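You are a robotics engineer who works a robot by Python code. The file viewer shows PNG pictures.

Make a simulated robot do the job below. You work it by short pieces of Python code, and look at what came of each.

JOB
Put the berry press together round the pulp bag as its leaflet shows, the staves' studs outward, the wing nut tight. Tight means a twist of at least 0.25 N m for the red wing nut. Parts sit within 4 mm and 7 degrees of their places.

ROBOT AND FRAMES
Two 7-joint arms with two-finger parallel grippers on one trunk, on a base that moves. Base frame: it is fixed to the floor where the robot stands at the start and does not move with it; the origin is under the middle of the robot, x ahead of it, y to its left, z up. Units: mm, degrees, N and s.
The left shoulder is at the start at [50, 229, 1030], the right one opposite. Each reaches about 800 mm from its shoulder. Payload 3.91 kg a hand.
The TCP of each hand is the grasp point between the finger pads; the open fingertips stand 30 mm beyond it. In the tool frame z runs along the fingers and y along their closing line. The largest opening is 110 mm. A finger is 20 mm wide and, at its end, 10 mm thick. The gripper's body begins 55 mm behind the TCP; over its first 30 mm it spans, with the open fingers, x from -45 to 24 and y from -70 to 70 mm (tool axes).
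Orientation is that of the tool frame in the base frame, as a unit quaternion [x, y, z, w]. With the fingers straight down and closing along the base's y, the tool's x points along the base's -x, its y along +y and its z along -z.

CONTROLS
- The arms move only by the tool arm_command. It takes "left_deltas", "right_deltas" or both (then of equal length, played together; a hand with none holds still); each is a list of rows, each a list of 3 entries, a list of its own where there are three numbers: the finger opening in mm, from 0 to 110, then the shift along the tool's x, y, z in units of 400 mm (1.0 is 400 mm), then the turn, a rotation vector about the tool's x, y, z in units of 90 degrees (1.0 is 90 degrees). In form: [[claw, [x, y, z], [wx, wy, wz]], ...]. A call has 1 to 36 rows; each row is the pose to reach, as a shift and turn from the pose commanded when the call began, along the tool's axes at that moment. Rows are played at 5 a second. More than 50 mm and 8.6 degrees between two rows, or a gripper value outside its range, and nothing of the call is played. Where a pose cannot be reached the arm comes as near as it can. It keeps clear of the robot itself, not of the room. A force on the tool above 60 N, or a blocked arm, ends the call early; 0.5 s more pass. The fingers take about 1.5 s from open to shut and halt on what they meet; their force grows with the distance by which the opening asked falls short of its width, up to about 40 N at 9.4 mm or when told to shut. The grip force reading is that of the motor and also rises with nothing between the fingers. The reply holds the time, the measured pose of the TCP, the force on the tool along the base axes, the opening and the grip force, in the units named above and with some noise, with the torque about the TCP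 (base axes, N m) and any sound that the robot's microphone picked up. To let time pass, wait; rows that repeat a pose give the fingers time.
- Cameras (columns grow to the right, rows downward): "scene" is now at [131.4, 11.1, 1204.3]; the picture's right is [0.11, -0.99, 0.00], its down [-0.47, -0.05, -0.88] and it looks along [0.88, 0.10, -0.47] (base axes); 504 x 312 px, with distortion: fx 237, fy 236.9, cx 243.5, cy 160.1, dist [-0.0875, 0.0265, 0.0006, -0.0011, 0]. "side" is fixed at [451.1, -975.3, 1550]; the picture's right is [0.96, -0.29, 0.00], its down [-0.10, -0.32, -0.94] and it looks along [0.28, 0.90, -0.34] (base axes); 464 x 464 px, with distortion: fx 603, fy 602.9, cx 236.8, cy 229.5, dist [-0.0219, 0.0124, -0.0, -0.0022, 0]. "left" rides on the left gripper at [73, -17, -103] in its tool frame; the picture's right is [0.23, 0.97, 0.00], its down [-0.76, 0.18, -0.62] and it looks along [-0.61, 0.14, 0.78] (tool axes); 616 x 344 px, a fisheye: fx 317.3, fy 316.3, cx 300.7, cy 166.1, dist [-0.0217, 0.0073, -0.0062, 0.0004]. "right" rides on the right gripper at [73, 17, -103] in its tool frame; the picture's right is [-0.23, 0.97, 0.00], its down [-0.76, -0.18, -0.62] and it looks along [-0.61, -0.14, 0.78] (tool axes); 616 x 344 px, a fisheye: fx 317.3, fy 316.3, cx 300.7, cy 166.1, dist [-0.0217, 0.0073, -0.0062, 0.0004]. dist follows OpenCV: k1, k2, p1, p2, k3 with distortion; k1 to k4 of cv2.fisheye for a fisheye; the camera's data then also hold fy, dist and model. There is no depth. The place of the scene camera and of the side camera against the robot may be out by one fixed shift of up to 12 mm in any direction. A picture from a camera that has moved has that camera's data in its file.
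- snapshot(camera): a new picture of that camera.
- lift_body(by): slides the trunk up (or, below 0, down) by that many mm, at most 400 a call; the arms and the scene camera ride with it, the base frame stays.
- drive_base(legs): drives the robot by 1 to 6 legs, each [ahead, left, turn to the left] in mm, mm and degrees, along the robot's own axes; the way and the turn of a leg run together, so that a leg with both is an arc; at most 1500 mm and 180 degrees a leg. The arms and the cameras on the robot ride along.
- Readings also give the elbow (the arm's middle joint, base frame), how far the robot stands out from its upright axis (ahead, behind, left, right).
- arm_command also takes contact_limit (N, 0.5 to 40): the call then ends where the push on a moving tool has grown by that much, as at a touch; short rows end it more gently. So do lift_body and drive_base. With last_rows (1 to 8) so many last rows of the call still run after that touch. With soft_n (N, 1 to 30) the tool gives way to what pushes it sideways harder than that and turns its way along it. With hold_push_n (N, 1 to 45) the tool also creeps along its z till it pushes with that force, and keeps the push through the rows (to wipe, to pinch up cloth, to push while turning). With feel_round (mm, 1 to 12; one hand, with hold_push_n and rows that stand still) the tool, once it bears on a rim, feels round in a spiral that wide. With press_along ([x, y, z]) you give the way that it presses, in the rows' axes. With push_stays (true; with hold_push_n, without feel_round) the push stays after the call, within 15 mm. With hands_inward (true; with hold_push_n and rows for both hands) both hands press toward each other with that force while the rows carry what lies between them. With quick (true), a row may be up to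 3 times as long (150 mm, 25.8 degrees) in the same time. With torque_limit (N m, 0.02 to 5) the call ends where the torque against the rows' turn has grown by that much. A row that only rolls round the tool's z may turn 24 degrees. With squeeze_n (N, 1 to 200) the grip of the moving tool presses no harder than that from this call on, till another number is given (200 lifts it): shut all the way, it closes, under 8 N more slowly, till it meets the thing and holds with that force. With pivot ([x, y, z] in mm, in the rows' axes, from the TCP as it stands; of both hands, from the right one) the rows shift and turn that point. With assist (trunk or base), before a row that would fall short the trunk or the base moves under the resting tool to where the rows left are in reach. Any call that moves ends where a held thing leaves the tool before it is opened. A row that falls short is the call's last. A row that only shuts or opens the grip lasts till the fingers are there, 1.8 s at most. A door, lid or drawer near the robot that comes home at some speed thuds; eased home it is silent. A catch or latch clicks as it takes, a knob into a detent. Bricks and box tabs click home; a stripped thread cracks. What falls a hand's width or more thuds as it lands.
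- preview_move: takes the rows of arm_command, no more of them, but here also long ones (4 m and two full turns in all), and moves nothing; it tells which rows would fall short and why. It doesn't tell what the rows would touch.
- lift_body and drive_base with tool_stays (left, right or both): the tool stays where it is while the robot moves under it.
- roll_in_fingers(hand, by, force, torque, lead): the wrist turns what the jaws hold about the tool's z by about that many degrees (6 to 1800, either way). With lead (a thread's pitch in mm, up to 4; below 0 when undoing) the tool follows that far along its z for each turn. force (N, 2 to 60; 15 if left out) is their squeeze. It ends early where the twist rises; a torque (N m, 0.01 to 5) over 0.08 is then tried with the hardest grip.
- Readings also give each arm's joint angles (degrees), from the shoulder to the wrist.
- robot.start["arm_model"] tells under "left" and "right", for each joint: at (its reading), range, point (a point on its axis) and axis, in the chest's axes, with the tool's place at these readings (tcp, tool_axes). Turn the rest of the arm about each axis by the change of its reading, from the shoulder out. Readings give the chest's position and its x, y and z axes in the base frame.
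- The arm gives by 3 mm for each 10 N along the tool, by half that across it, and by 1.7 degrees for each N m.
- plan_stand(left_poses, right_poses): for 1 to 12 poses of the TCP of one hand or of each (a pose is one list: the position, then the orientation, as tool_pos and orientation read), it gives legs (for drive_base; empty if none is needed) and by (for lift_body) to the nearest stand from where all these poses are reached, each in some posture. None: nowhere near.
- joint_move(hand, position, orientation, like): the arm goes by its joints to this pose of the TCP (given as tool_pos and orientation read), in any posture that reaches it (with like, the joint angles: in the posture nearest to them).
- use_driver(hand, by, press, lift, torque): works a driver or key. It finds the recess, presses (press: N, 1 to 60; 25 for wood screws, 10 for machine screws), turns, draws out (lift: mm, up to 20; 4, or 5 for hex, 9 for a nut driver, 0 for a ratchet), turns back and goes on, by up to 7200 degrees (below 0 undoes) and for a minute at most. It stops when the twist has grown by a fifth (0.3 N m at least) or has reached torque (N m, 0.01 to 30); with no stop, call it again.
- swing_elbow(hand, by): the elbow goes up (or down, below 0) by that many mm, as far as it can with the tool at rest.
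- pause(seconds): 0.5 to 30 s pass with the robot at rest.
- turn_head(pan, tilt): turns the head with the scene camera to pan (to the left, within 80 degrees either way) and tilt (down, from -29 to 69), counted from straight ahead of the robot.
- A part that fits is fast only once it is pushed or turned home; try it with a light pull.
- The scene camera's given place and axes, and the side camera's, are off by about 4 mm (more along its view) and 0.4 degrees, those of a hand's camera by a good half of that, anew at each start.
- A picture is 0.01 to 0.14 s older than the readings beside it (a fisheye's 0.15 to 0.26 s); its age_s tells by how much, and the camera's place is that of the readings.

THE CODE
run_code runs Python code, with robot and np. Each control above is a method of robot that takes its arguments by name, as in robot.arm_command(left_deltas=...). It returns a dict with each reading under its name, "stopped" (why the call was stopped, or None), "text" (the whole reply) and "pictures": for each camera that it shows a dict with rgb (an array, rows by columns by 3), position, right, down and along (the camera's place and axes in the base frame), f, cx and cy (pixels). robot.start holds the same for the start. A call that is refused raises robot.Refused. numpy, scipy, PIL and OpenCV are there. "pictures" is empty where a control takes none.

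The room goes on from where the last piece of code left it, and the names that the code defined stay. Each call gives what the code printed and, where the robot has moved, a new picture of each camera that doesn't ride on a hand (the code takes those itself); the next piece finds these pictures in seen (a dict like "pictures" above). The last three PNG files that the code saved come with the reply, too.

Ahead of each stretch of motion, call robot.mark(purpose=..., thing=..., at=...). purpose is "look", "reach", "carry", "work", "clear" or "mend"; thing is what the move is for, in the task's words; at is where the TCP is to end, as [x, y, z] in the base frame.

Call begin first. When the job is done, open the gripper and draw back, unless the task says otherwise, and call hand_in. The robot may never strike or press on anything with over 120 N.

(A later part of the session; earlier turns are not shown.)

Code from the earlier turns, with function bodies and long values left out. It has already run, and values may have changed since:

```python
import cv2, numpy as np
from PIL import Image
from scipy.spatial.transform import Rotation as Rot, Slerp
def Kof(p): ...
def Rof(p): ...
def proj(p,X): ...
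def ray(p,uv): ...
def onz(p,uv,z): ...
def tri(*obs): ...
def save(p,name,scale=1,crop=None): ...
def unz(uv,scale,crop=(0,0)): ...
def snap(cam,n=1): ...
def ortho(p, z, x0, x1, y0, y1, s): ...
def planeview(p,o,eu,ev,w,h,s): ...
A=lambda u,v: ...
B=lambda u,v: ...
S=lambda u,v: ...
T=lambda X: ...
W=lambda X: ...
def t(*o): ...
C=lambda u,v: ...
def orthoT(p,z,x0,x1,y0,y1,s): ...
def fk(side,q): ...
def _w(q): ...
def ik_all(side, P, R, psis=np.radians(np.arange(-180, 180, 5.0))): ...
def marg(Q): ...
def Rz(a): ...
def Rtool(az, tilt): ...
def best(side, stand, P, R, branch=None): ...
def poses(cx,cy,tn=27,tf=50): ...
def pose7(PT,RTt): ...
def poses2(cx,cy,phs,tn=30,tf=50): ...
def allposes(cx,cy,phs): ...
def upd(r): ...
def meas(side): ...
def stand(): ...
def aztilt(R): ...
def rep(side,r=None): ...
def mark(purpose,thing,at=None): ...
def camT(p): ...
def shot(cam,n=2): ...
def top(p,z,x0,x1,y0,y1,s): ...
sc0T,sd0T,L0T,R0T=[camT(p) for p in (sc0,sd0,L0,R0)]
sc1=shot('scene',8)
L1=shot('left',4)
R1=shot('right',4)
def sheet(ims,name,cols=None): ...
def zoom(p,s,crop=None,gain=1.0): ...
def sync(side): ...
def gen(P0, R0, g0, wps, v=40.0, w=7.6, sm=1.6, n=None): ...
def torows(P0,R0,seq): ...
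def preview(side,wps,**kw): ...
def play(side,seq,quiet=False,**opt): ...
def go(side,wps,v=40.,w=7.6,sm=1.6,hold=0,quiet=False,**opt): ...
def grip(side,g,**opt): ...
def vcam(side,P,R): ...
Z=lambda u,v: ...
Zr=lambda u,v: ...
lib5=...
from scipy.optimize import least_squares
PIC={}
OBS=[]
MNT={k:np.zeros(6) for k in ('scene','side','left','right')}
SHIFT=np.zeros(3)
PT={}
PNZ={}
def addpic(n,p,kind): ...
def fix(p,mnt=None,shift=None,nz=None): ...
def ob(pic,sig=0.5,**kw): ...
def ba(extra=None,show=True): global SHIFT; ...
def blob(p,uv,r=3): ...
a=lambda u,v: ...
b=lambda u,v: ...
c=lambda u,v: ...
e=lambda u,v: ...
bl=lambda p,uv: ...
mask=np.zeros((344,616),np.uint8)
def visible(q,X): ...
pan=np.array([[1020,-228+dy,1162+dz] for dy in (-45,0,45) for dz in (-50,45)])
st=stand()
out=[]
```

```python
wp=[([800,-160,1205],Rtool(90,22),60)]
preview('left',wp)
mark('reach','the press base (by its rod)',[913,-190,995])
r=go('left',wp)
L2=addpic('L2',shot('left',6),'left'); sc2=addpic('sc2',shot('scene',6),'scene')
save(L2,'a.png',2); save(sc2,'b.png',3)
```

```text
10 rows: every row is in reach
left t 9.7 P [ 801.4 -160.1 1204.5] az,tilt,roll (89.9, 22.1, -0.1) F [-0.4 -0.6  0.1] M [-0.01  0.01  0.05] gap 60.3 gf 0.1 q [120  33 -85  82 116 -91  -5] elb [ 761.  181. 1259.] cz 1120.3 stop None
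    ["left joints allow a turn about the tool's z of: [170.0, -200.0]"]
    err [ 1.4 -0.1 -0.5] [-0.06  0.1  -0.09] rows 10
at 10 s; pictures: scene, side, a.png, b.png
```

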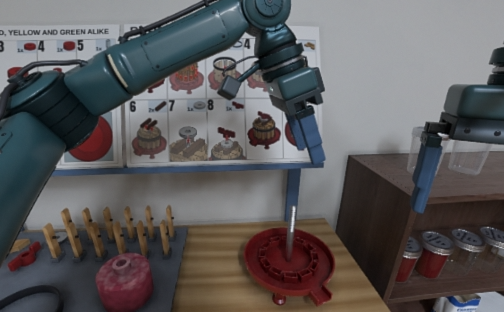

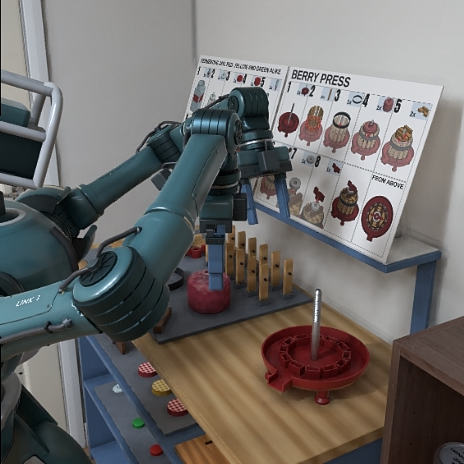

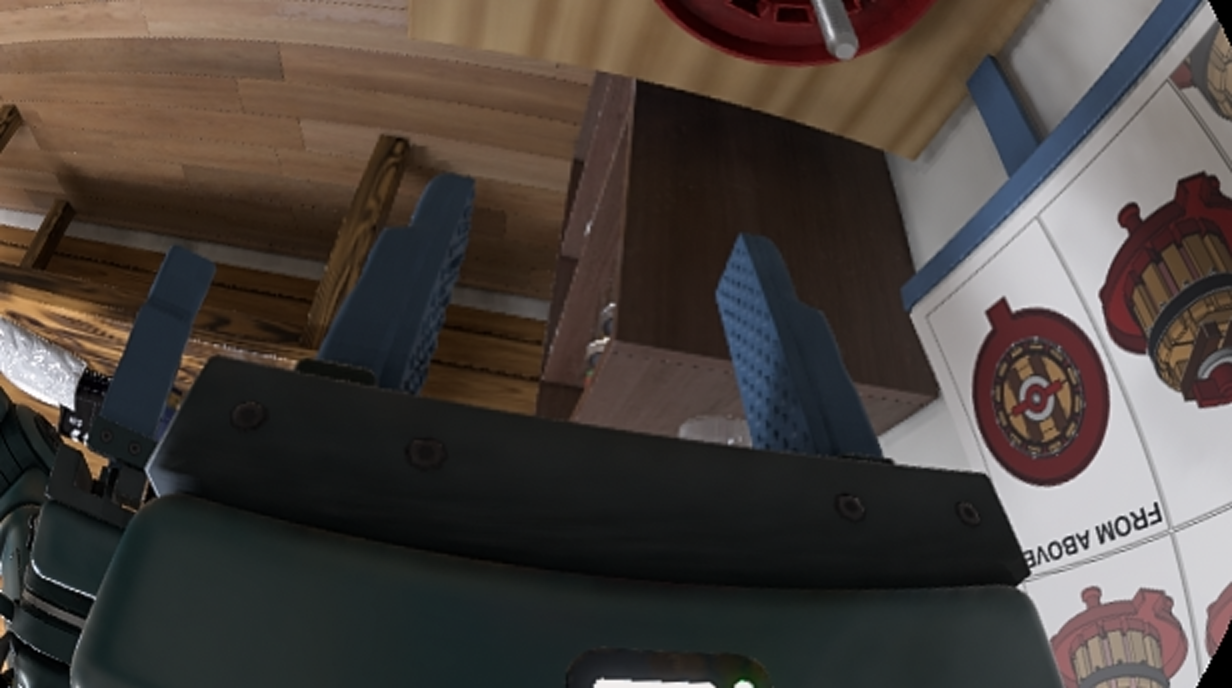

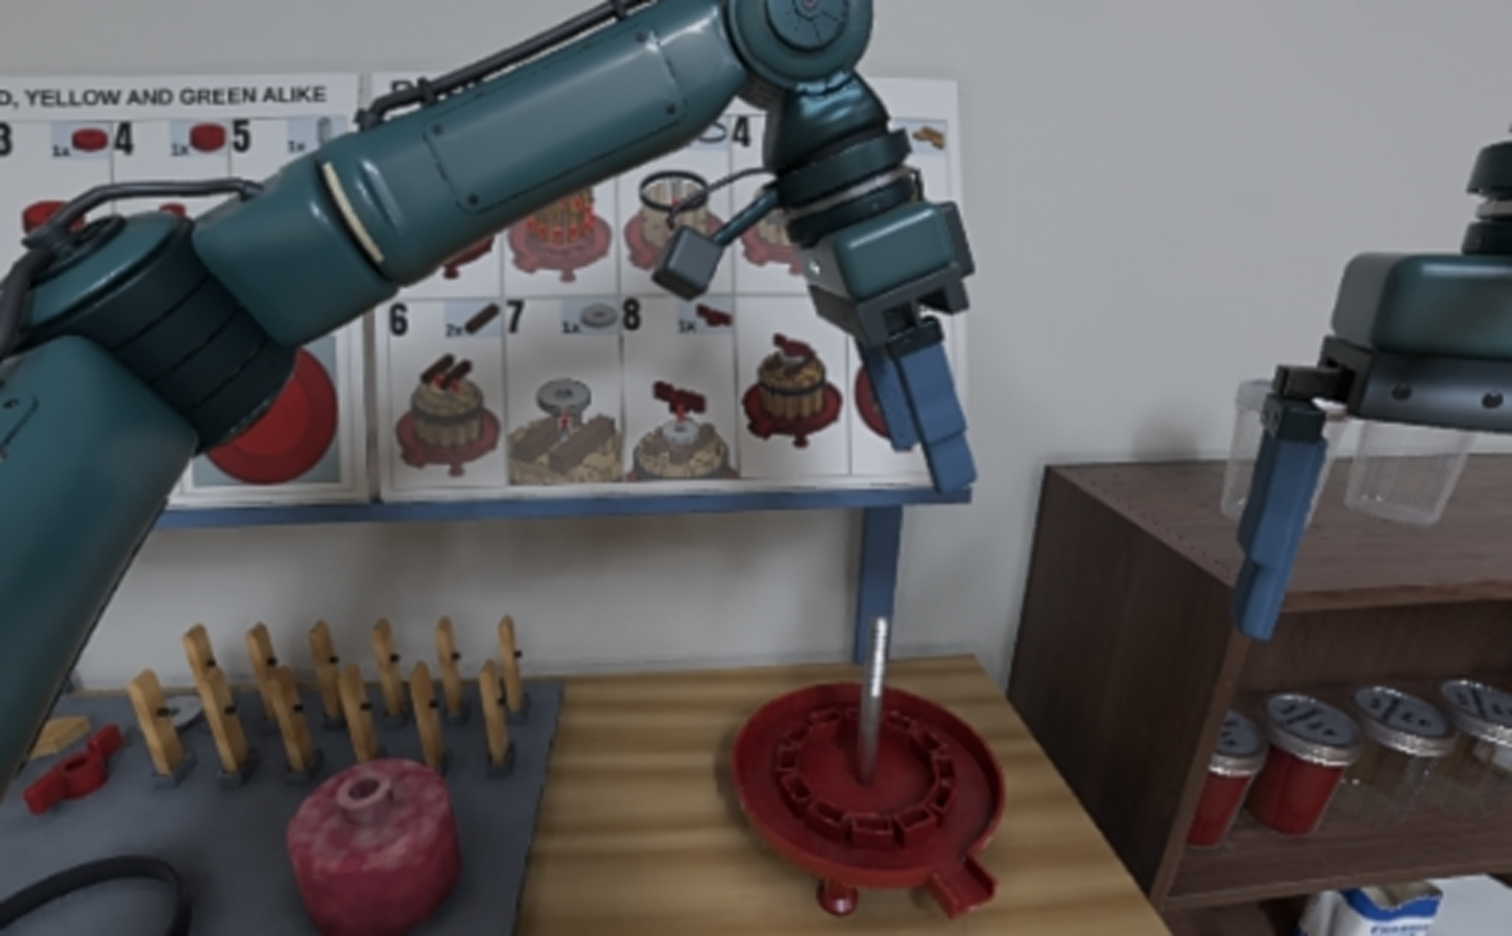

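```python
ob('L2',0.5,rod=Z(845,51),fa=Z(1036,398),shb=Z(901,291),sht=Z(905,311),tabfr=Z(914,159))
ob('sc1',0.5,fa=A(902,389),shb=A(971,501),sht=A(972,485),tabfr=A(974,655))
ob('sd',0.5,fa=unz((1085,883),5,(160,40)),shb=S(1162,818),sht=S(1162,797))
ob('sc0',0.5,fa=C(1142,348),shb=C(1276,570),sht=C(1276,538))
OBS[:]=[o for o in OBS if o[1]!='tabr']
ba()
lean=np.radians(17.8); up=np.array([np.sin(lean),0,np.cos(lean)])
o=PT['fa']+up*190+np.array([0,190,0])
im=planeview(fix(L2),o,[0,-1,0],-up,250,260,5.5)
Image.fromarray(np.clip(im*1.25,0,255).astype(np.uint8)).save('a.png')
o=PT['fa']+up*230+np.array([0,430,0])
im=planeview(fix(sc2),o,[0,-1,0],-up,490,310,3)
Image.fromarray(np.clip(im*1.35,0,255).astype(np.uint8)).save('b.png')
```

```text
cost 26.310370846975093 shift [ -0.94  -1.83 -13.66]
scene [-0.25  0.75  0.67 -0.08  0.28 -0.1 ] +- [2.27 2.18 3.02 0.17 0.17 0.11]
side [ 0.2   1.27 -0.47  0.03  0.01 -0.01] +- [2.32 2.3  3.33 0.12 0.13 0.19]
left [-0.82 -1.7  -3.62  0.04 -0.11  0.15] +- [1.27 1.47 1.58 0.13 0.14 0.12]
right [ 0.92 -0.12 -3.75 -0.    0.14 -0.09] +- [1.41 1.29 2.57 0.15 0.16 0.14]
f0 [1057.   118.4  901.7] +- [2.8 2.3 2.8] {'R1': 0.0, 'sc1': 0.0, 'sd': 0.0}
f1 [1057.4  178.9  901.5] +- [2.9 2.3 2.9] {'L1': 0.2, 'sc1': 0.2, 'sd': 0.1}
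f2 [1056.8  237.7  901.9] +- [3.2 2.7 3.1] {'L1': 0.1, 'sc1': 0.2, 'sd': 0.1}
f3 [1055.7  296.   903.4] +- [3.4 3.2 3.3] {'L1': 0.1, 'sc1': 0.1, 'sd': 0.0}
f4 [1056.3  355.7  902.9] +- [3.8 3.8 3.5] {'L1': 0.1, 'sc1': 0.1, 'sd': 0.0}
f5 [1055.3  414.1  903.4] +- [4.1 4.5 3.8] {'L1': 0.2, 'sc1': 0.2, 'sd': 0.1}
fa [1013.7 -227.8 1165.8] +- [1.9 1.8 1.9] {'L2': 0.1, 'sc1': 0.3, 'sd': 0.4, 'sc0': 0.3}
lidl [734.6 335.2 600.9] +- [3.6 3.4 4.9] {'sd': 0.2, 'sc0': 0.1, 'L0': 0.1, 'R0': 0.5}
lidr [735.2 138.4 601. ] +- [3.  2.3 4.2] {'sd': 0.5, 'sc0': 0.2, 'L0': 0.0, 'R0': 0.2}
lidy [735.1 236.8 601.1] +- [3.3 2.8 4.5] {'sd': 0.4, 'sc0': 0.1, 'L0': 0.3, 'R0': 0.2}
matfl [1114.8  721.2  828.2] +- [10.9 17.3 10.4] {'L1': 0.9, 'sd': 1.9}
matfr [1113.8   88.1  826.9] +- [3.6 2.4 3.4] {'L1': 0.2, 'R1': 1.6, 'sc1': 0.5, 'sd': 0.8, 'sc0': 0.4}
matnr [674.2  89.3 825.2] +- [2.5 1.8 3. ] {'sd': 0.8, 'sc0': 0.9, 'L0': 0.4, 'R0': 1.3}
n0 [982.7 119.  901.6] +- [2.6 2.2 2.8] {'R1': 0.4, 'sc1': 0.1, 'sd': 0.2}
n1 [982.9 178.7 901.6] +- [2.6 2.2 2.9] {'L1': 0.1, 'sc1': 0.1, 'sd': 0.0}
n2 [982.5 238.  902.2] +- [2.8 2.6 3.1] {'L1': 0.1, 'sc1': 0.1, 'sd': 0.2}
n3 [982.1 297.  903. ] +- [3.1 3.1 3.3] {'L1': 0.2, 'sc1': 0.1, 'sd': 0.2}
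n4 [982.1 356.3 902.8] +- [3.3 3.7 3.6] {'L1': 0.1, 'sc1': 0.1, 'sd': 0.1}
n5 [981.  414.3 904. ] +- [3.6 4.4 3.8] {'L1': 0.3, 'sc1': 0.1, 'sd': 0.1}
neck [856.7 188.1 925. ] +- [1.9 2.  2.7] {'L1': 0.3, 'sc1': 0.2, 'sd': 0.9, 'sc0': 0.6, 'R0': 0.2}
nut [970.6 494.5 860.1] +- [4.  5.5 4.5] {'L1': 0.2, 'sc1': 0.2, 'sd': 0.1}
rod [ 909.  -189.4 1017.2] +- [1.5 1.5 2.1] {'L1': 0.3, 'R1': 1.3, 'sc1': 0.8, 'sd': 0.5, 'sc0': 0.4, 'L2': 0.0}
shb [ 992.  -290.  1073.9] +- [1.7 1.9 2.1] {'L2': 0.1, 'sc1': 0.2, 'sd': 0.3, 'sc0': 0.3}
sht [ 991.3 -288.9 1088.3] +- [1.7 1.9 2. ] {'L2': 0.2, 'sc1': 0.1, 'sd': 0.2, 'sc0': 0.4}
tabfr [1137.3 -388.8  814.4] +- [5.6 4.5 6. ] {'L2': 0.1, 'sc1': 0.2}
at 10 s; pictures: a.png, b.png
```

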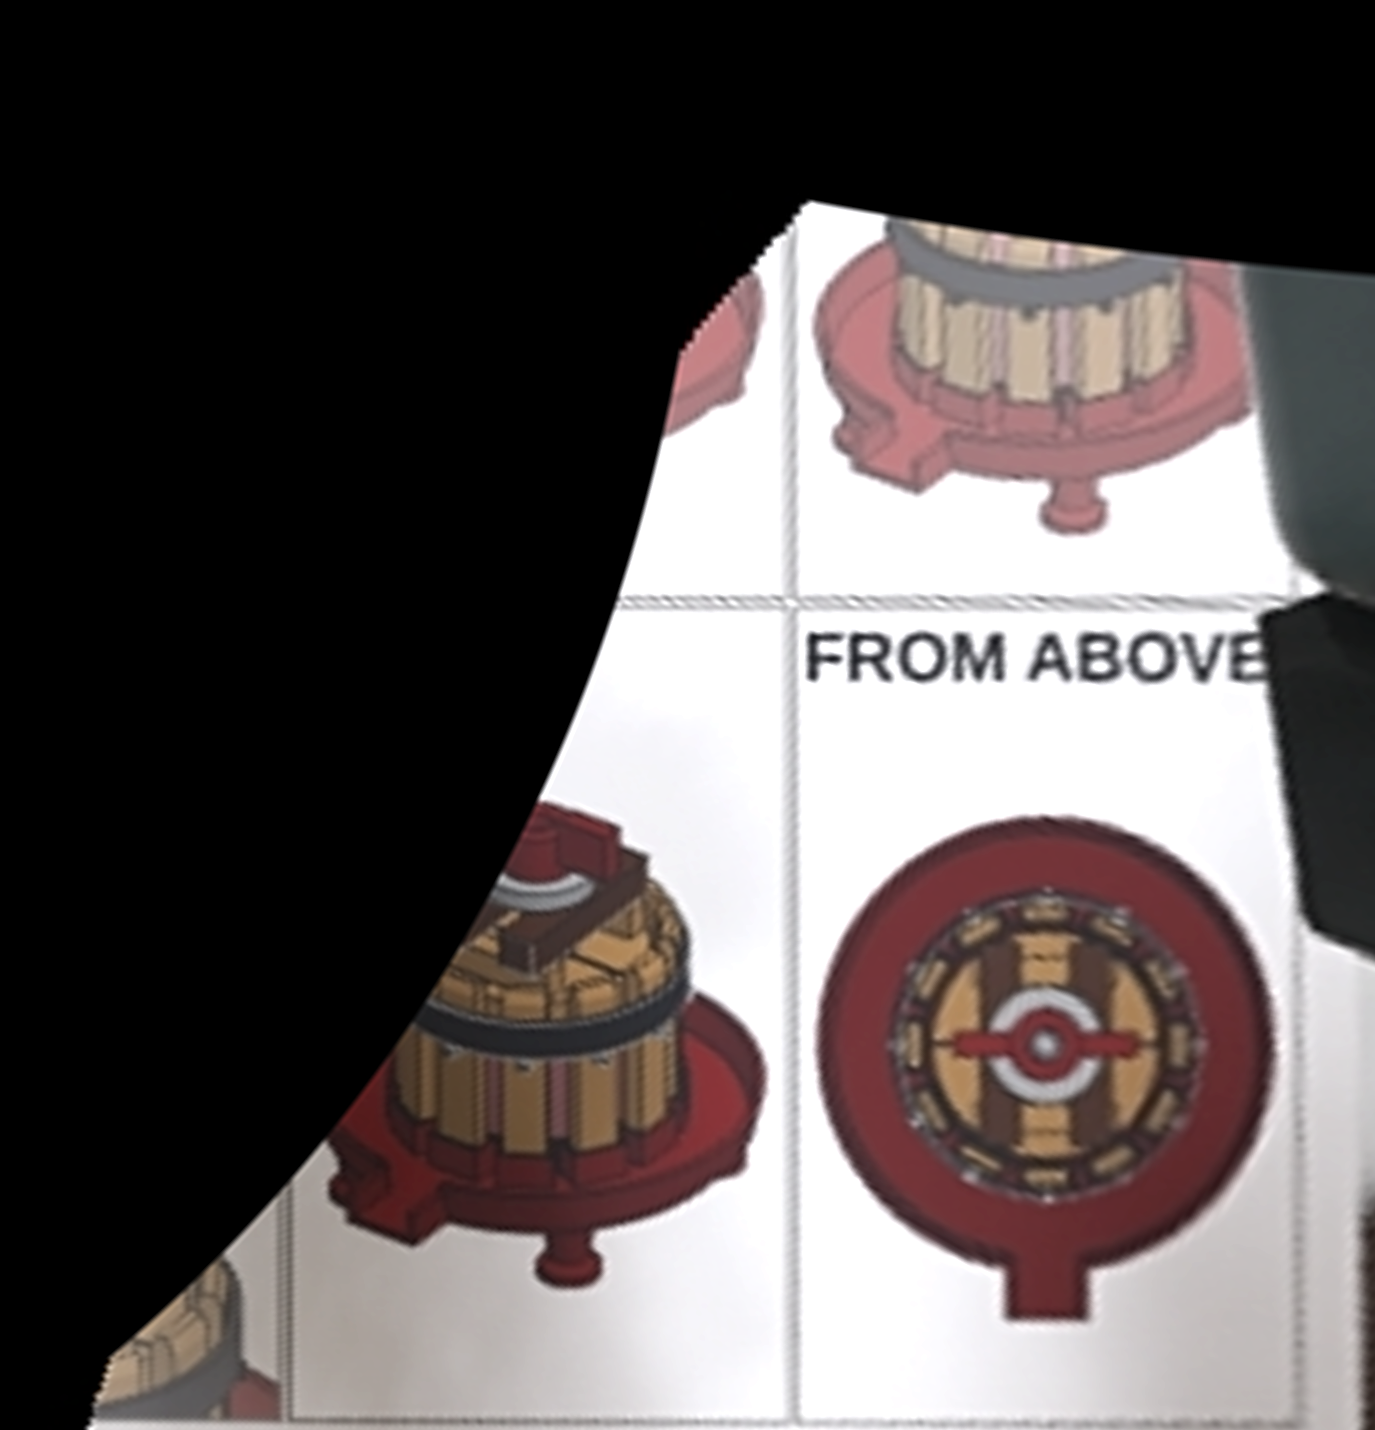

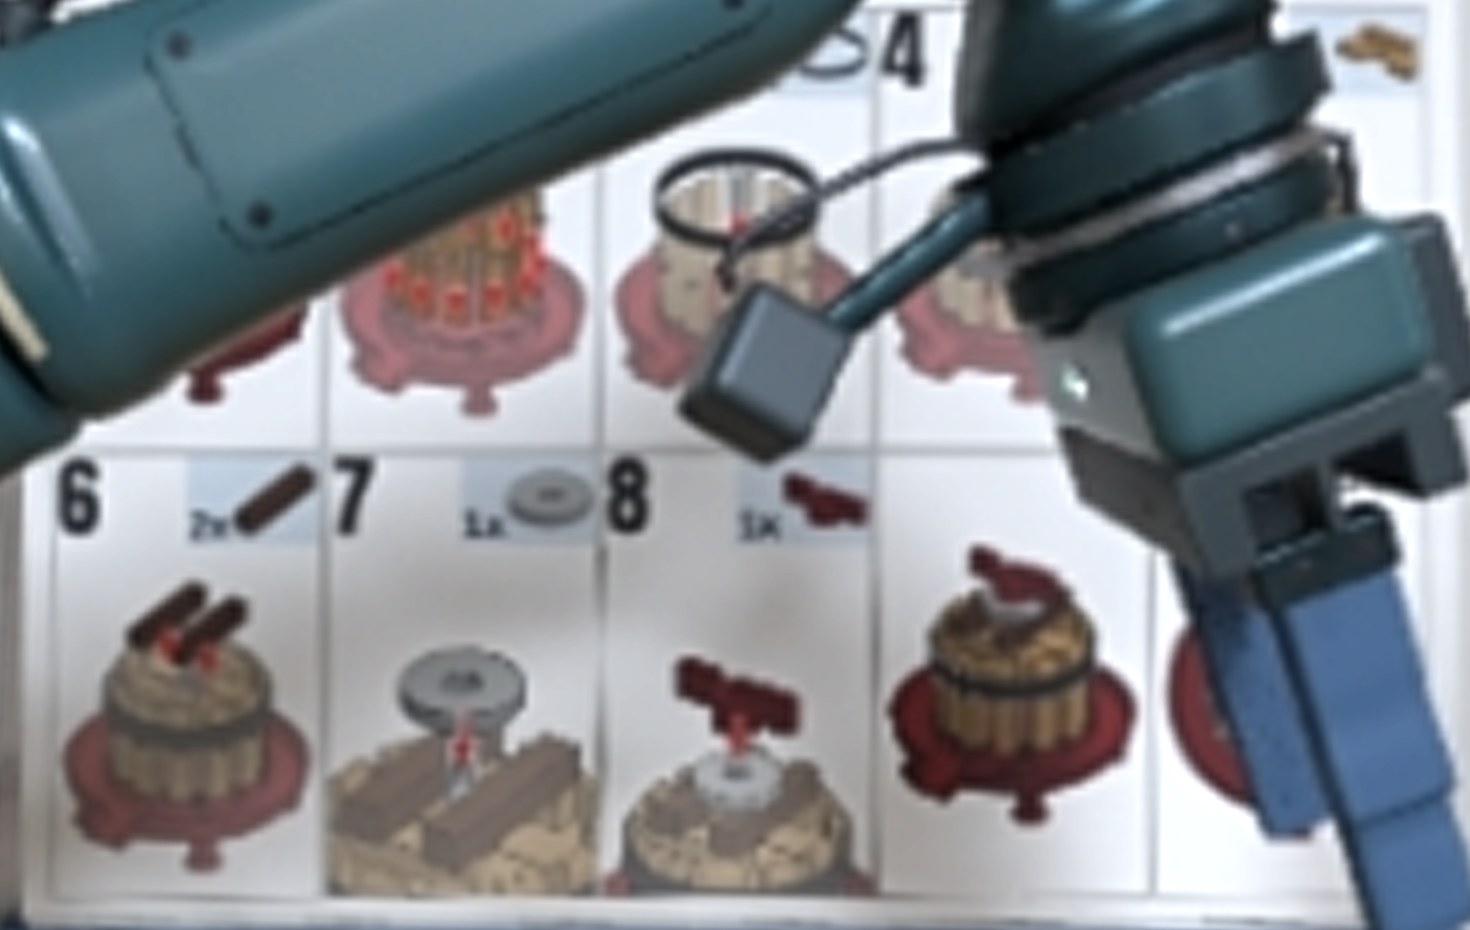

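```python
wp=[([890,-186,1100],Rtool(90,3),42),([909,-189.4,1058],Rtool(90,0),40,25)]
preview('left',wp)
r=go('left',wp)
L3=addpic('L3',shot('left',6),'left'); sc3=addpic('sc3',shot('scene',6),'scene'); sd3=addpic('sd3',shot('side',4),'side')
save(L3,'a.png',2.5); 
sheet([zoom(sc3,6,(230,120,350,310),1.3),zoom(sd3,5,(250,170,400,410),1.1)],'b.png')
print(proj(fix(L3),PT['rod'])*2.5)
```

```text
7 rows: every row is in reach
left t 11.6 P [ 909.7 -188.  1059.2] az,tilt,roll (90.2, 0.2, -0.2) F [-0.   0.3 -0.5] M [0.02 0.02 0.01] gap 40.0 gf 0.0 q [107  15 -98  50 105 -98 -25] elb [ 765.   73. 1203.] cz 1119.4 stop None
    ["left joints allow a turn about the tool's z of: [140.0, -200.0]"]
    err [0.7 1.4 1.2] [0.02 0.16 0.17] rows 7
[[759.35 282.7 ]]
at 12 s; pictures: scene, side, a.png, b.png
```

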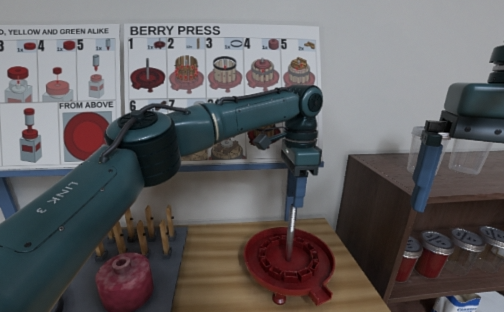

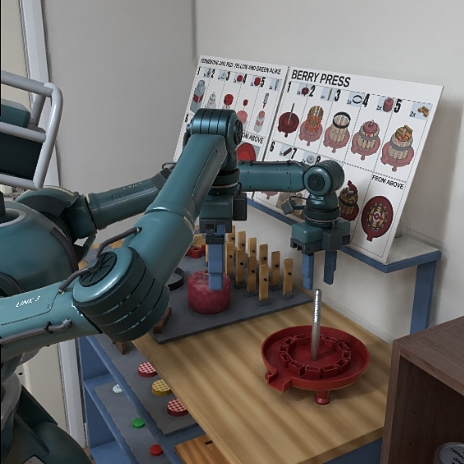

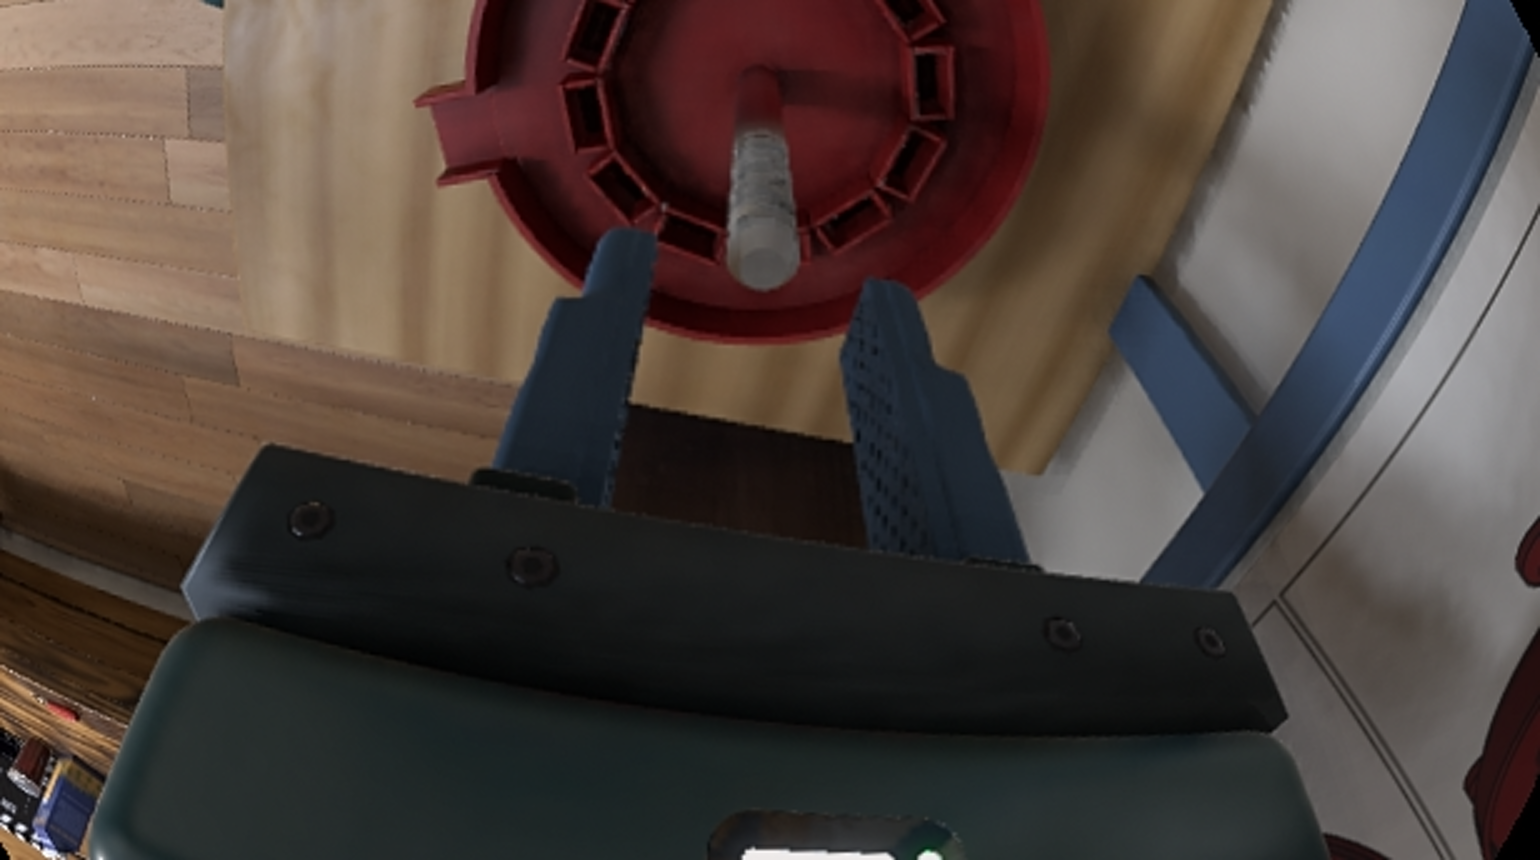

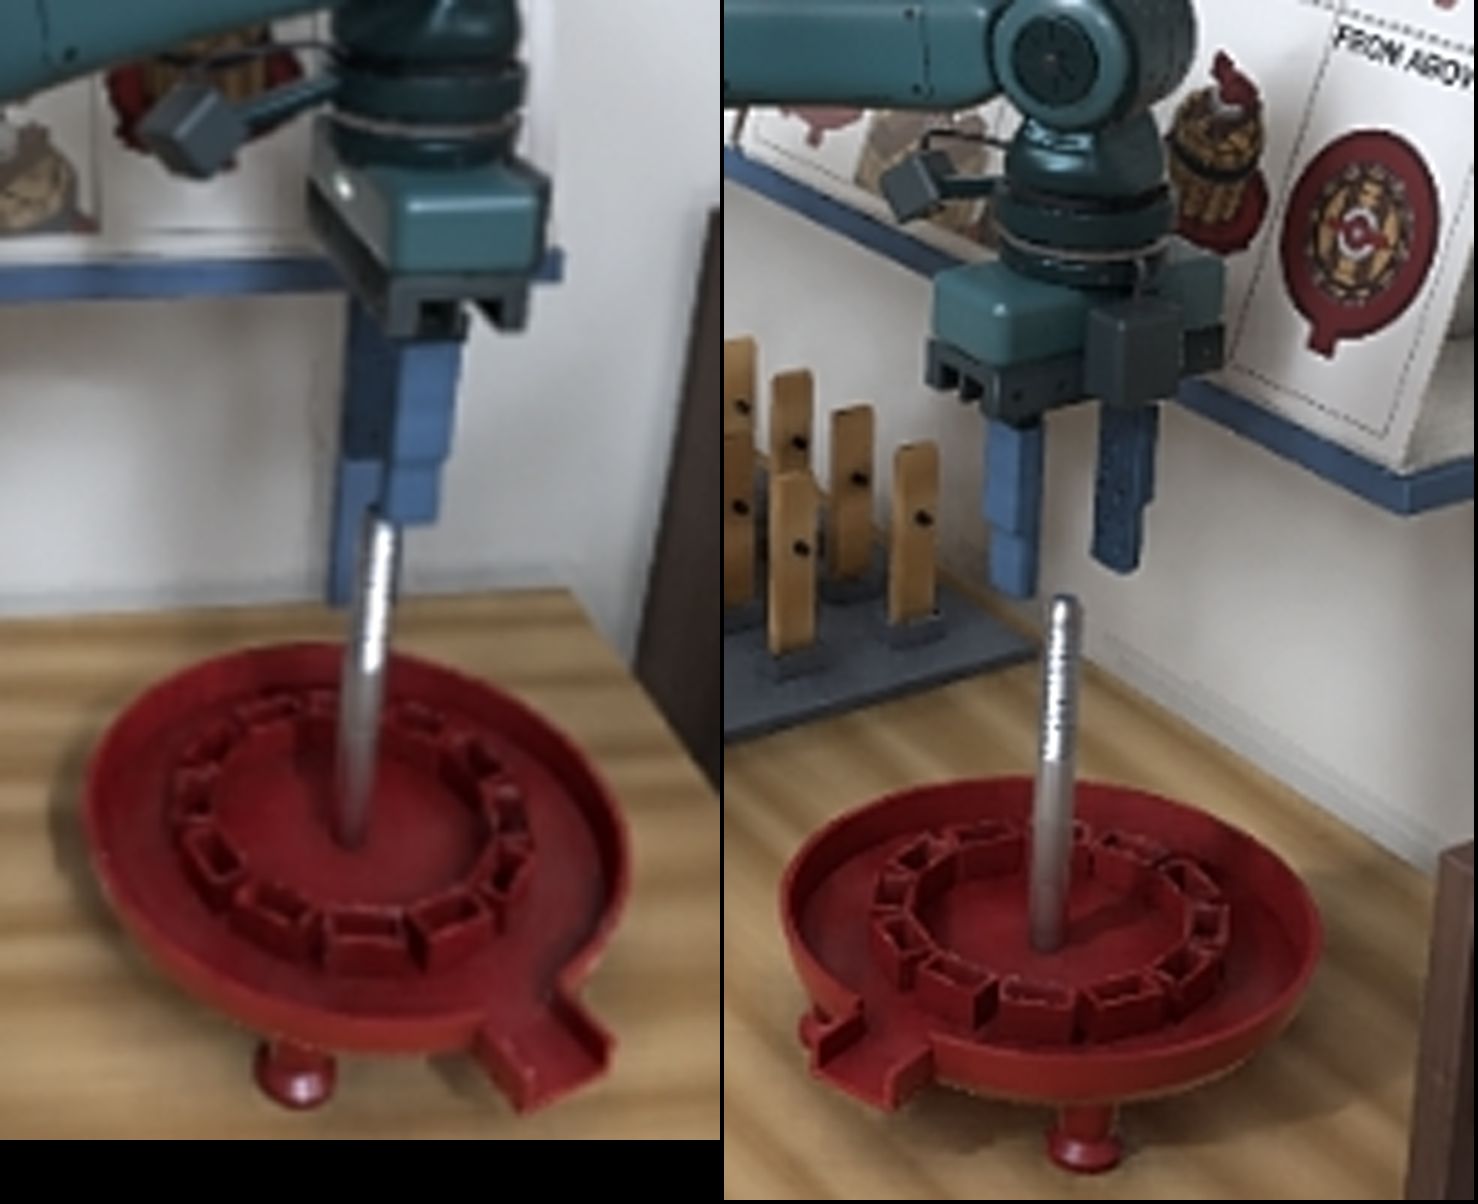

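```python
lib6=r'''
from scipy.optimize import minimize
from scipy.ndimage import map_coordinates, gaussian_filter
def sock_outline(cx,cy,z,ph,r,w,t,ks=range(12),n=8):
    out=[]
    for k in ks:
        a=np.radians(ph+30*k); er=np.array([np.cos(a),np.sin(a)]); et=np.array([-er[1],er[0]])
        s=np.linspace(-.5,.5,2*n+1); s2=np.linspace(-.5,.5,n)
        loc=np.concatenate([np.c_[np.full(len(s),r-t/2),s*w],np.c_[np.full(len(s),r+t/2),s*w],np.c_[r+s2*t,np.full(n,w/2)],np.c_[r+s2*t,np.full(n,-w/2)]])
        xy=np.array([cx,cy])+loc[:,:1]*er+loc[:,1:]*et; out.append(np.c_[xy,np.full(len(xy),z)])
    return np.concatenate(out)
def ridge(p,s=0.7):
    im=p['rgb'].astype(float); g=np.log(im[...,0]+0.7*im[...,1]+15)
    red=((im[...,0]>1.35*im[...,1]+3)&(im[...,0]>1.25*im[...,2])&(im[...,1]<im[...,2]*1.3+14)).astype(np.uint8); red=cv2.erode(cv2.morphologyEx(red,cv2.MORPH_CLOSE,np.ones((3,3))),np.ones((3,3)))
    return np.clip(gaussian_filter(g,s)-gaussian_filter(g,s*2.5),-.12,.12)*red
def samp(im,uv): return map_coordinates(im,[uv[:,1],uv[:,0]],order=1,cval=0)
def draw(p,pts,s=4,crop=None,gain=1.4,col=(0,255,0),rad=1,im=None):
    if im is None: im=zoom(p,s,crop,gain).copy()
    c=np.array(crop[:2]) if crop else 0
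    for u,v in (proj(p,pts)-c+0.5)*s-0.5:
        if abs(u)<5000 and abs(v)<5000: cv2.circle(im,(int(round(u)),int(round(v))),rad,col,-1)
    return im
def fitsock(p,x0,free,ks=range(12),rng=3):
    x0=np.array(x0,float); free=list(free)
    def cost(y,im):
        x=x0.copy(); x[free]=y; return -samp(im,proj(p,sock_outline(*x,ks=ks))).mean()
    im=ridge(p,0.9); bestv=None
    for dx in np.arange(-rng,rng+.1,1.):
        for dy in np.arange(-rng,rng+.1,1.):
            for dp in (np.arange(-rng,rng+.1,1.) if 3 in free else [0]):
                x=x0.copy(); x[0]+=dx; x[1]+=dy; x[3]+=dp; c=cost(x[free],im)
                if bestv is None or c<bestv[0]: bestv=(c,x[free])
    y=bestv[1]
    for s in (0.9,0.6):
        im=ridge(p,s); o=minimize(cost,y,args=(im,),method='Nelder-Mead',options=dict(initial_simplex=np.vstack([y,y+np.eye(len(y))*0.8]),xatol=.02,fatol=1e-6)); y=o.x
    x=x0.copy(); x[free]=y; return x,-o.fun
'''
open('lib6.py','w').write(lib6); exec(lib6)
ob('L3',0.6,rod=unz((763,266),2.5),tabfr=unz((1043,473),2.5))
ba(show=False); print(PT['rod'],MNT['left'],SHIFT)
x3,c3=fitsock(fix(L3),[909,-188,875,19,65,30,15],[0,1,2,3,4,5,6]); print(x3,c3)
ims=[draw(fix(L3),sock_outline(*x3),7,(200,0,400,120))]
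for n in ('L1','sc3','sd','R1'):
    x,cc=fitsock(fix(PIC[n]),x3,[0,1,2,3],rng=4); print(n,x,cc)
    uv=proj(fix(PIC[n]),x[:3])[0].astype(int)
    ims.append(draw(fix(PIC[n]),sock_outline(*x,n=3),7,(uv[0]-48,uv[1]-40,uv[0]+48,uv[1]+40)))
sheet(ims[:1],'a.png'); sheet(ims[1:],'b.png',2)
```

```text
[ 909.64 -187.45 1018.53] [-0.37 -0.21 -4.31  0.1   0.02  0.15] [ -0.51  -0.99 -12.04]
[ 908.79 -188.54  876.82   19.23   64.89   26.62   15.14] 0.0683814345905581
L1 [ 908.29 -188.46  877.92   19.08   64.89   26.62   15.14] 0.07803276866222562
sc3 [ 909.06 -188.39  876.6    18.79   64.89   26.62   15.14] 0.055288582347417
sd [ 905.92 -189.23  879.41   19.41   64.89   26.62   15.14] 0.0722324565751618
R1 [ 910.52 -185.8   875.04   19.17   64.89   26.62   15.14] 0.026439774505779414
at 12 s; pictures: a.png, b.png
```

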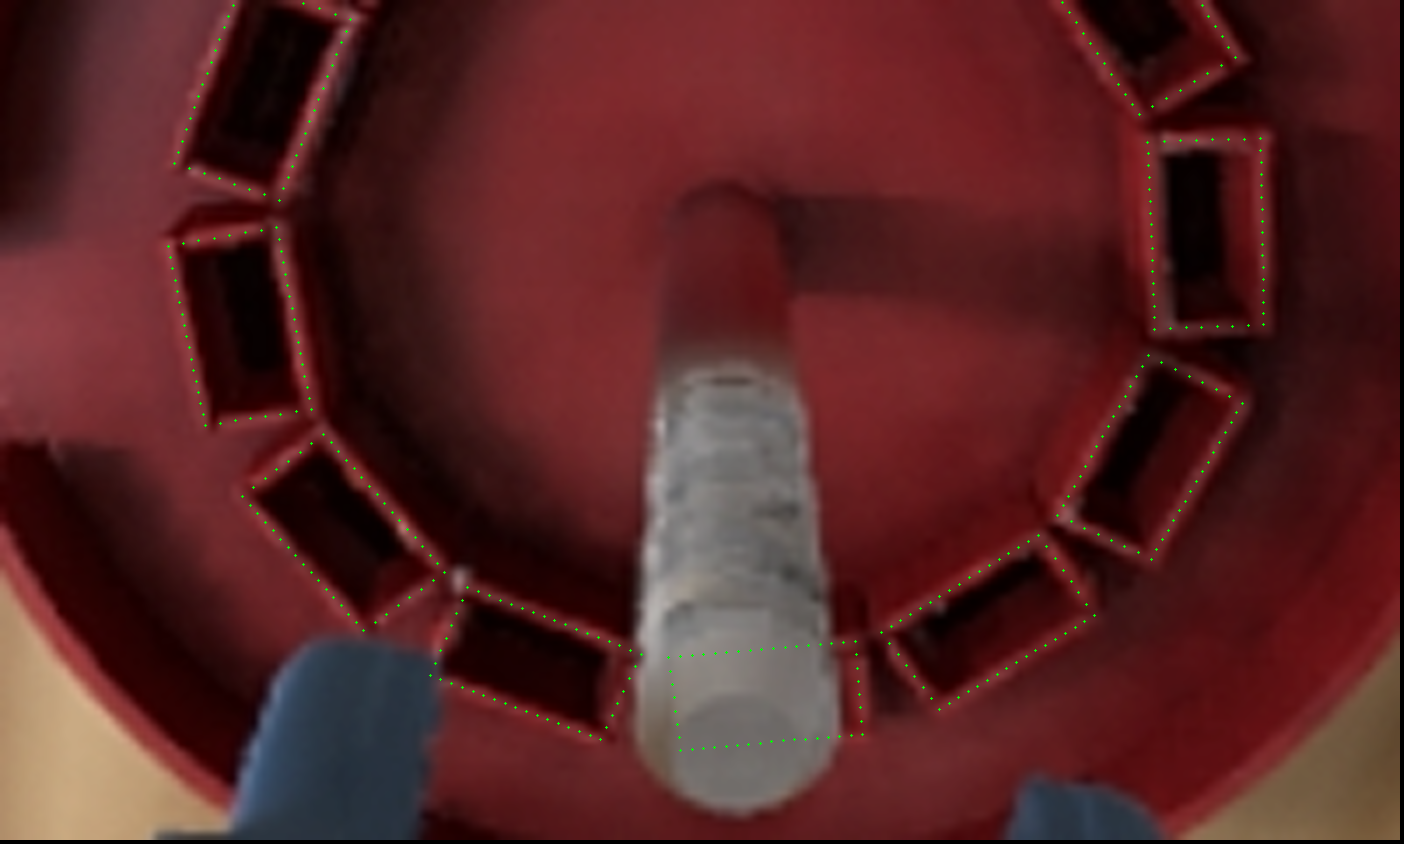

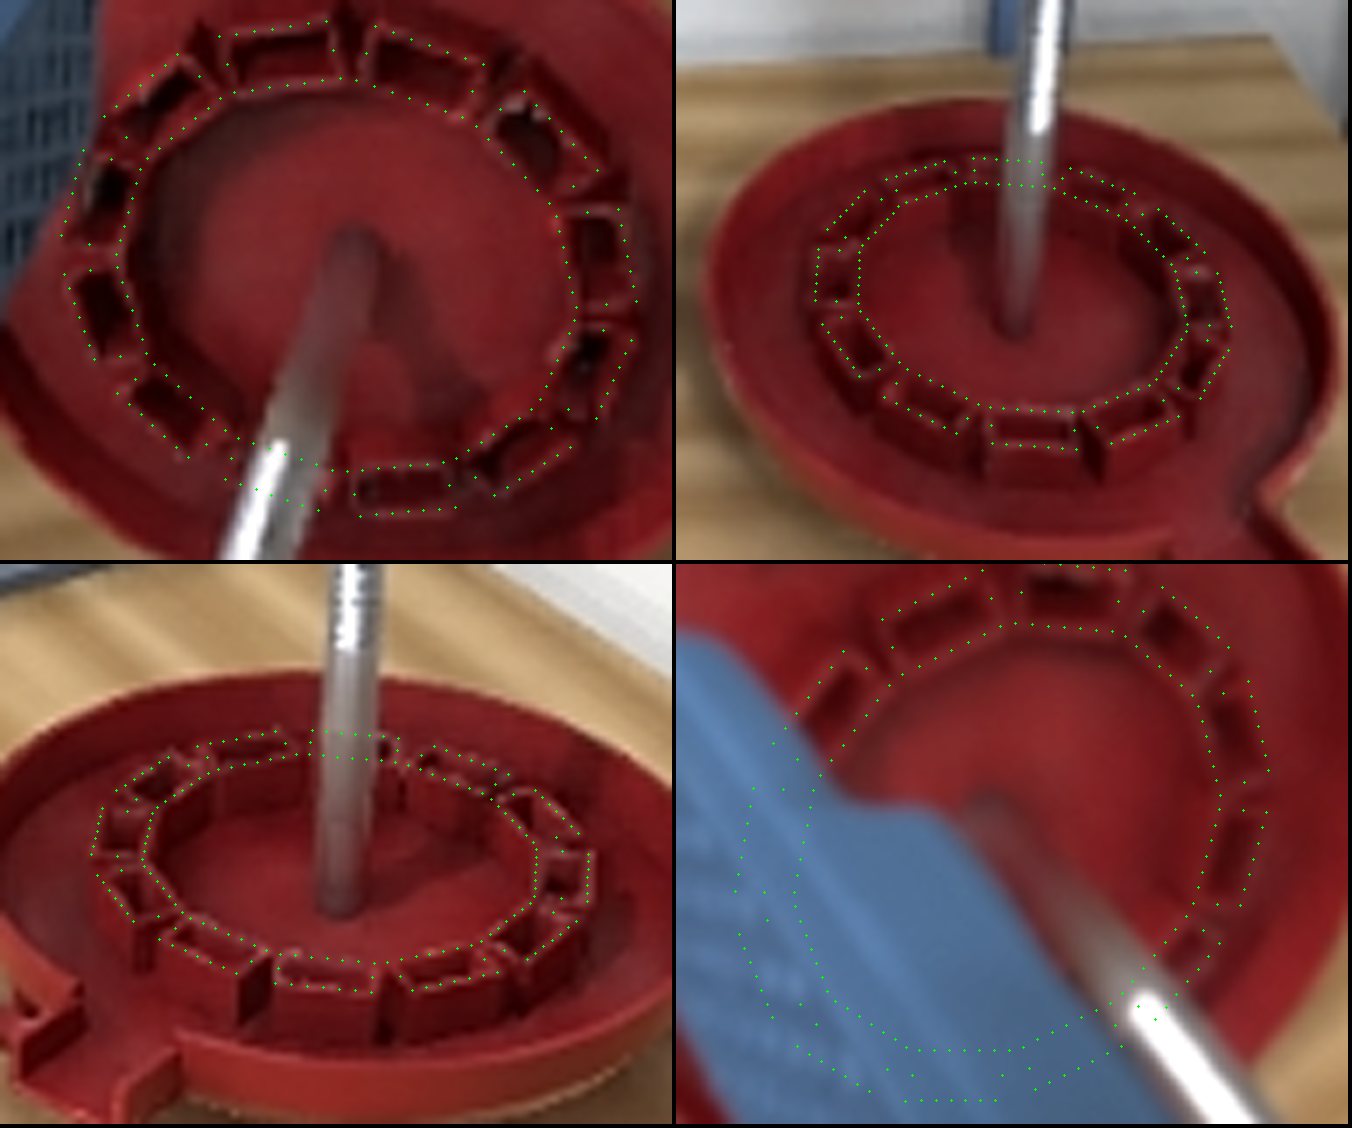

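```python
def addsock(n,x,tag,sig,ks=(0,3,6,9)):
    p=fix(PIC[n])
    for k in ks:
        a=np.radians(x[3]+30*k); ob(n,sig,**{tag+str(k):proj(p,[x[0]+x[4]*np.cos(a),x[1]+x[4]*np.sin(a),x[2]])[0]})
for n,sg in (('L3',0.25),('L1',0.25),('sc3',0.25),('sd',0.25),('R1',0.6)):
    x,cc=fitsock(fix(PIC[n]),x3,[0,1,2,3],rng=4); addsock(n,x,'sA',sg)
ob('L3',0.4,rod=unz((738,745),7,(200,0)))
ob('sc3',0.5,rod=A(880,617))
def extra1(pt,m):
    r=[]
    c=np.mean([pt['sA%d'%k] for k in (0,3,6,9)],0)
    r+=list((c[:2]-pt['rod'][:2])/0.3)+[(pt['sA%d'%k][2]-c[2])/0.3 for k in (0,3,6,9)]
    zs=np.array([pt[k+str(i)][2] for k in 'nf' for i in range(6)]); r+=list((zs-zs.mean())/0.4)
    return np.array(r)
ba(extra1)
def fingers(gap,P=np.zeros(3),R=np.eye(3)):
    o=[]
    for s in (-1,1):
        for x in (-10,10):
            o+=[[x,s*gap/2,z] for z in np.arange(-40,31,2.)]
        o+=[[x,s*gap/2,30] for x in np.arange(-10,11,1.)]+[[10,s*(gap/2+y),30] for y in np.arange(0,11,1.)]
    return np.array(o)@R.T+P
def toolcam(p):
    # camera of picture p (mount corrected) in the tool frame
    q=fix(p,nz=np.zeros(6)); P,R=p['tool']
    q['position']=(q['position']-P)@R
    for k in ('right','down','along'): q[k]=q[k]@R
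    return q
print(toolcam(L3)['position'],toolcam(L2)['position'],toolcam(L1)['position'])
sheet([draw(toolcam(L3),fingers(40),6,(180,70,440,240),2.0)],'a.png')
```

```text
cost 41.080490438321306 shift [ -1.3   -1.42 -11.46]
scene [ 0.1   0.52  1.12 -0.14  0.13 -0.08] +- [2.2  2.12 2.79 0.16 0.15 0.1 ]
side [ 0.04  1.41  0.51 -0.02  0.07 -0.08] +- [2.23 2.23 3.14 0.1  0.12 0.15]
left [-1.02 -0.06 -4.06  0.12  0.12  0.26] +- [1.15 1.18 1.6  0.11 0.11 0.11]
right [ 0.55  0.17 -4.87 -0.06  0.19 -0.09] +- [1.22 1.25 2.47 0.14 0.16 0.13]
f0 [1060.5  121.3  900.7] +- [2.2 2.  2.3] {'R1': 0.1, 'sc1': 0.0, 'sd': 0.0}
f1 [1061.   182.2  900.6] +- [2.2 2.  2.3] {'L1': 0.2, 'sc1': 0.1, 'sd': 0.1}
f2 [1060.9  241.7  900.6] +- [2.3 2.2 2.3] {'L1': 0.1, 'sc1': 0.2, 'sd': 0.2}
f3 [1061.3  301.8  900.7] +- [2.4 2.4 2.3] {'L1': 0.2, 'sc1': 0.1, 'sd': 0.2}
f4 [1061.6  361.9  900.7] +- [2.5 2.7 2.3] {'L1': 0.1, 'sc1': 0.1, 'sd': 0.1}
f5 [1061.3  421.5  900.7] +- [2.6 2.9 2.3] {'L1': 0.2, 'sc1': 0.2, 'sd': 0.1}
fa [1015.  -227.  1166.8] +- [1.7 1.5 1.8] {'L2': 0.2, 'sc1': 0.4, 'sd': 0.4, 'sc0': 0.5}
lidl [738.1 339.9 597.7] +- [3.  3.  4.1] {'sd': 0.2, 'sc0': 0.1, 'L0': 0.1, 'R0': 0.4}
lidr [738.1 141.3 598.5] +- [2.6 2.1 3.6] {'sd': 0.3, 'sc0': 0.3, 'L0': 0.1, 'R0': 0.2}
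lidy [738.2 240.5 598.3] +- [2.8 2.5 3.9] {'sd': 0.3, 'sc0': 0.1, 'L0': 0.2, 'R0': 0.2}
matfl [1127.   742.2  819.8] +- [10.2 16.2  9.7] {'L1': 1.0, 'sd': 1.9}
matfr [1117.5   90.9  825.7] +- [3.2 2.1 3.1] {'L1': 0.1, 'R1': 1.4, 'sc1': 0.5, 'sd': 0.9, 'sc0': 0.2}
matnr [676.1  91.2 824.6] +- [2.3 1.6 2.7] {'sd': 0.9, 'sc0': 1.0, 'L0': 0.4, 'R0': 1.4}
n0 [985.7 121.6 900.7] +- [2.  1.9 2.3] {'R1': 0.4, 'sc1': 0.1, 'sd': 0.1}
n1 [986.1 181.8 900.6] +- [2.  1.9 2.3] {'L1': 0.1, 'sc1': 0.2, 'sd': 0.1}
n2 [986.2 242.1 900.7] +- [2.  2.1 2.3] {'L1': 0.1, 'sc1': 0.0, 'sd': 0.2}
n3 [986.6 302.2 900.7] +- [2.1 2.3 2.3] {'L1': 0.1, 'sc1': 0.2, 'sd': 0.2}
n4 [986.6 362.1 900.6] +- [2.2 2.6 2.3] {'L1': 0.1, 'sc1': 0.1, 'sd': 0.1}
n5 [986.6 422.2 900.7] +- [2.3 2.9 2.3] {'L1': 0.2, 'sc1': 0.0, 'sd': 0.2}
neck [858.9 191.  924.6] +- [1.7 1.7 2.4] {'L1': 0.3, 'sc1': 0.3, 'sd': 1.1, 'sc0': 0.9, 'R0': 0.4}
nut [976.3 503.8 856.3] +- [3.1 4.3 3.5] {'L1': 0.3, 'sc1': 0.2, 'sd': 0.1}
rod [ 909.6 -187.9 1017.5] +- [1.2 1.1 1.8] {'L1': 0.7, 'R1': 2.3, 'sc1': 0.6, 'sd': 0.4, 'sc0': 0.5, 'L2': 0.7, 'L3': 0.5, 'sc3': 0.5}
sA0 [ 970.4 -166.9  877. ] +- [1.3 1.2 2. ] {'L3': 0.0, 'L1': 0.1, 'sc3': 0.1, 'sd': 0.1, 'R1': 0.3}
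sA3 [ 887.8 -126.8  877. ] +- [1.2 1.1 2. ] {'L3': 0.1, 'L1': 0.1, 'sc3': 0.1, 'sd': 0.2, 'R1': 0.1}
sA6 [ 847.8 -209.4  876.9] +- [1.1 1.1 2. ] {'L3': 0.1, 'L1': 0.1, 'sc3': 0.0, 'sd': 0.1, 'R1': 0.3}
sA9 [ 930.4 -249.4  876.9] +- [1.2 1.1 2. ] {'L3': 0.0, 'L1': 0.1, 'sc3': 0.1, 'sd': 0.1, 'R1': 0.4}
shb [ 993.6 -289.  1074.6] +- [1.5 1.5 1.9] {'L2': 0.2, 'sc1': 0.2, 'sd': 0.4, 'sc0': 0.4}
sht [ 992.8 -288.  1089. ] +- [1.5 1.5 1.9] {'L2': 0.2, 'sc1': 0.1, 'sd': 0.3, 'sc0': 0.5}
tabfr [1144.8 -390.5  810. ] +- [4.3 3.9 5.3] {'L2': 0.4, 'sc1': 0.2, 'L3': 0.4}
[  75.89  -19.88 -105.56] [  74.25  -18.77 -108.35] [  75.64  -17.82 -107.54]
at 12 s; pictures: a.png
```

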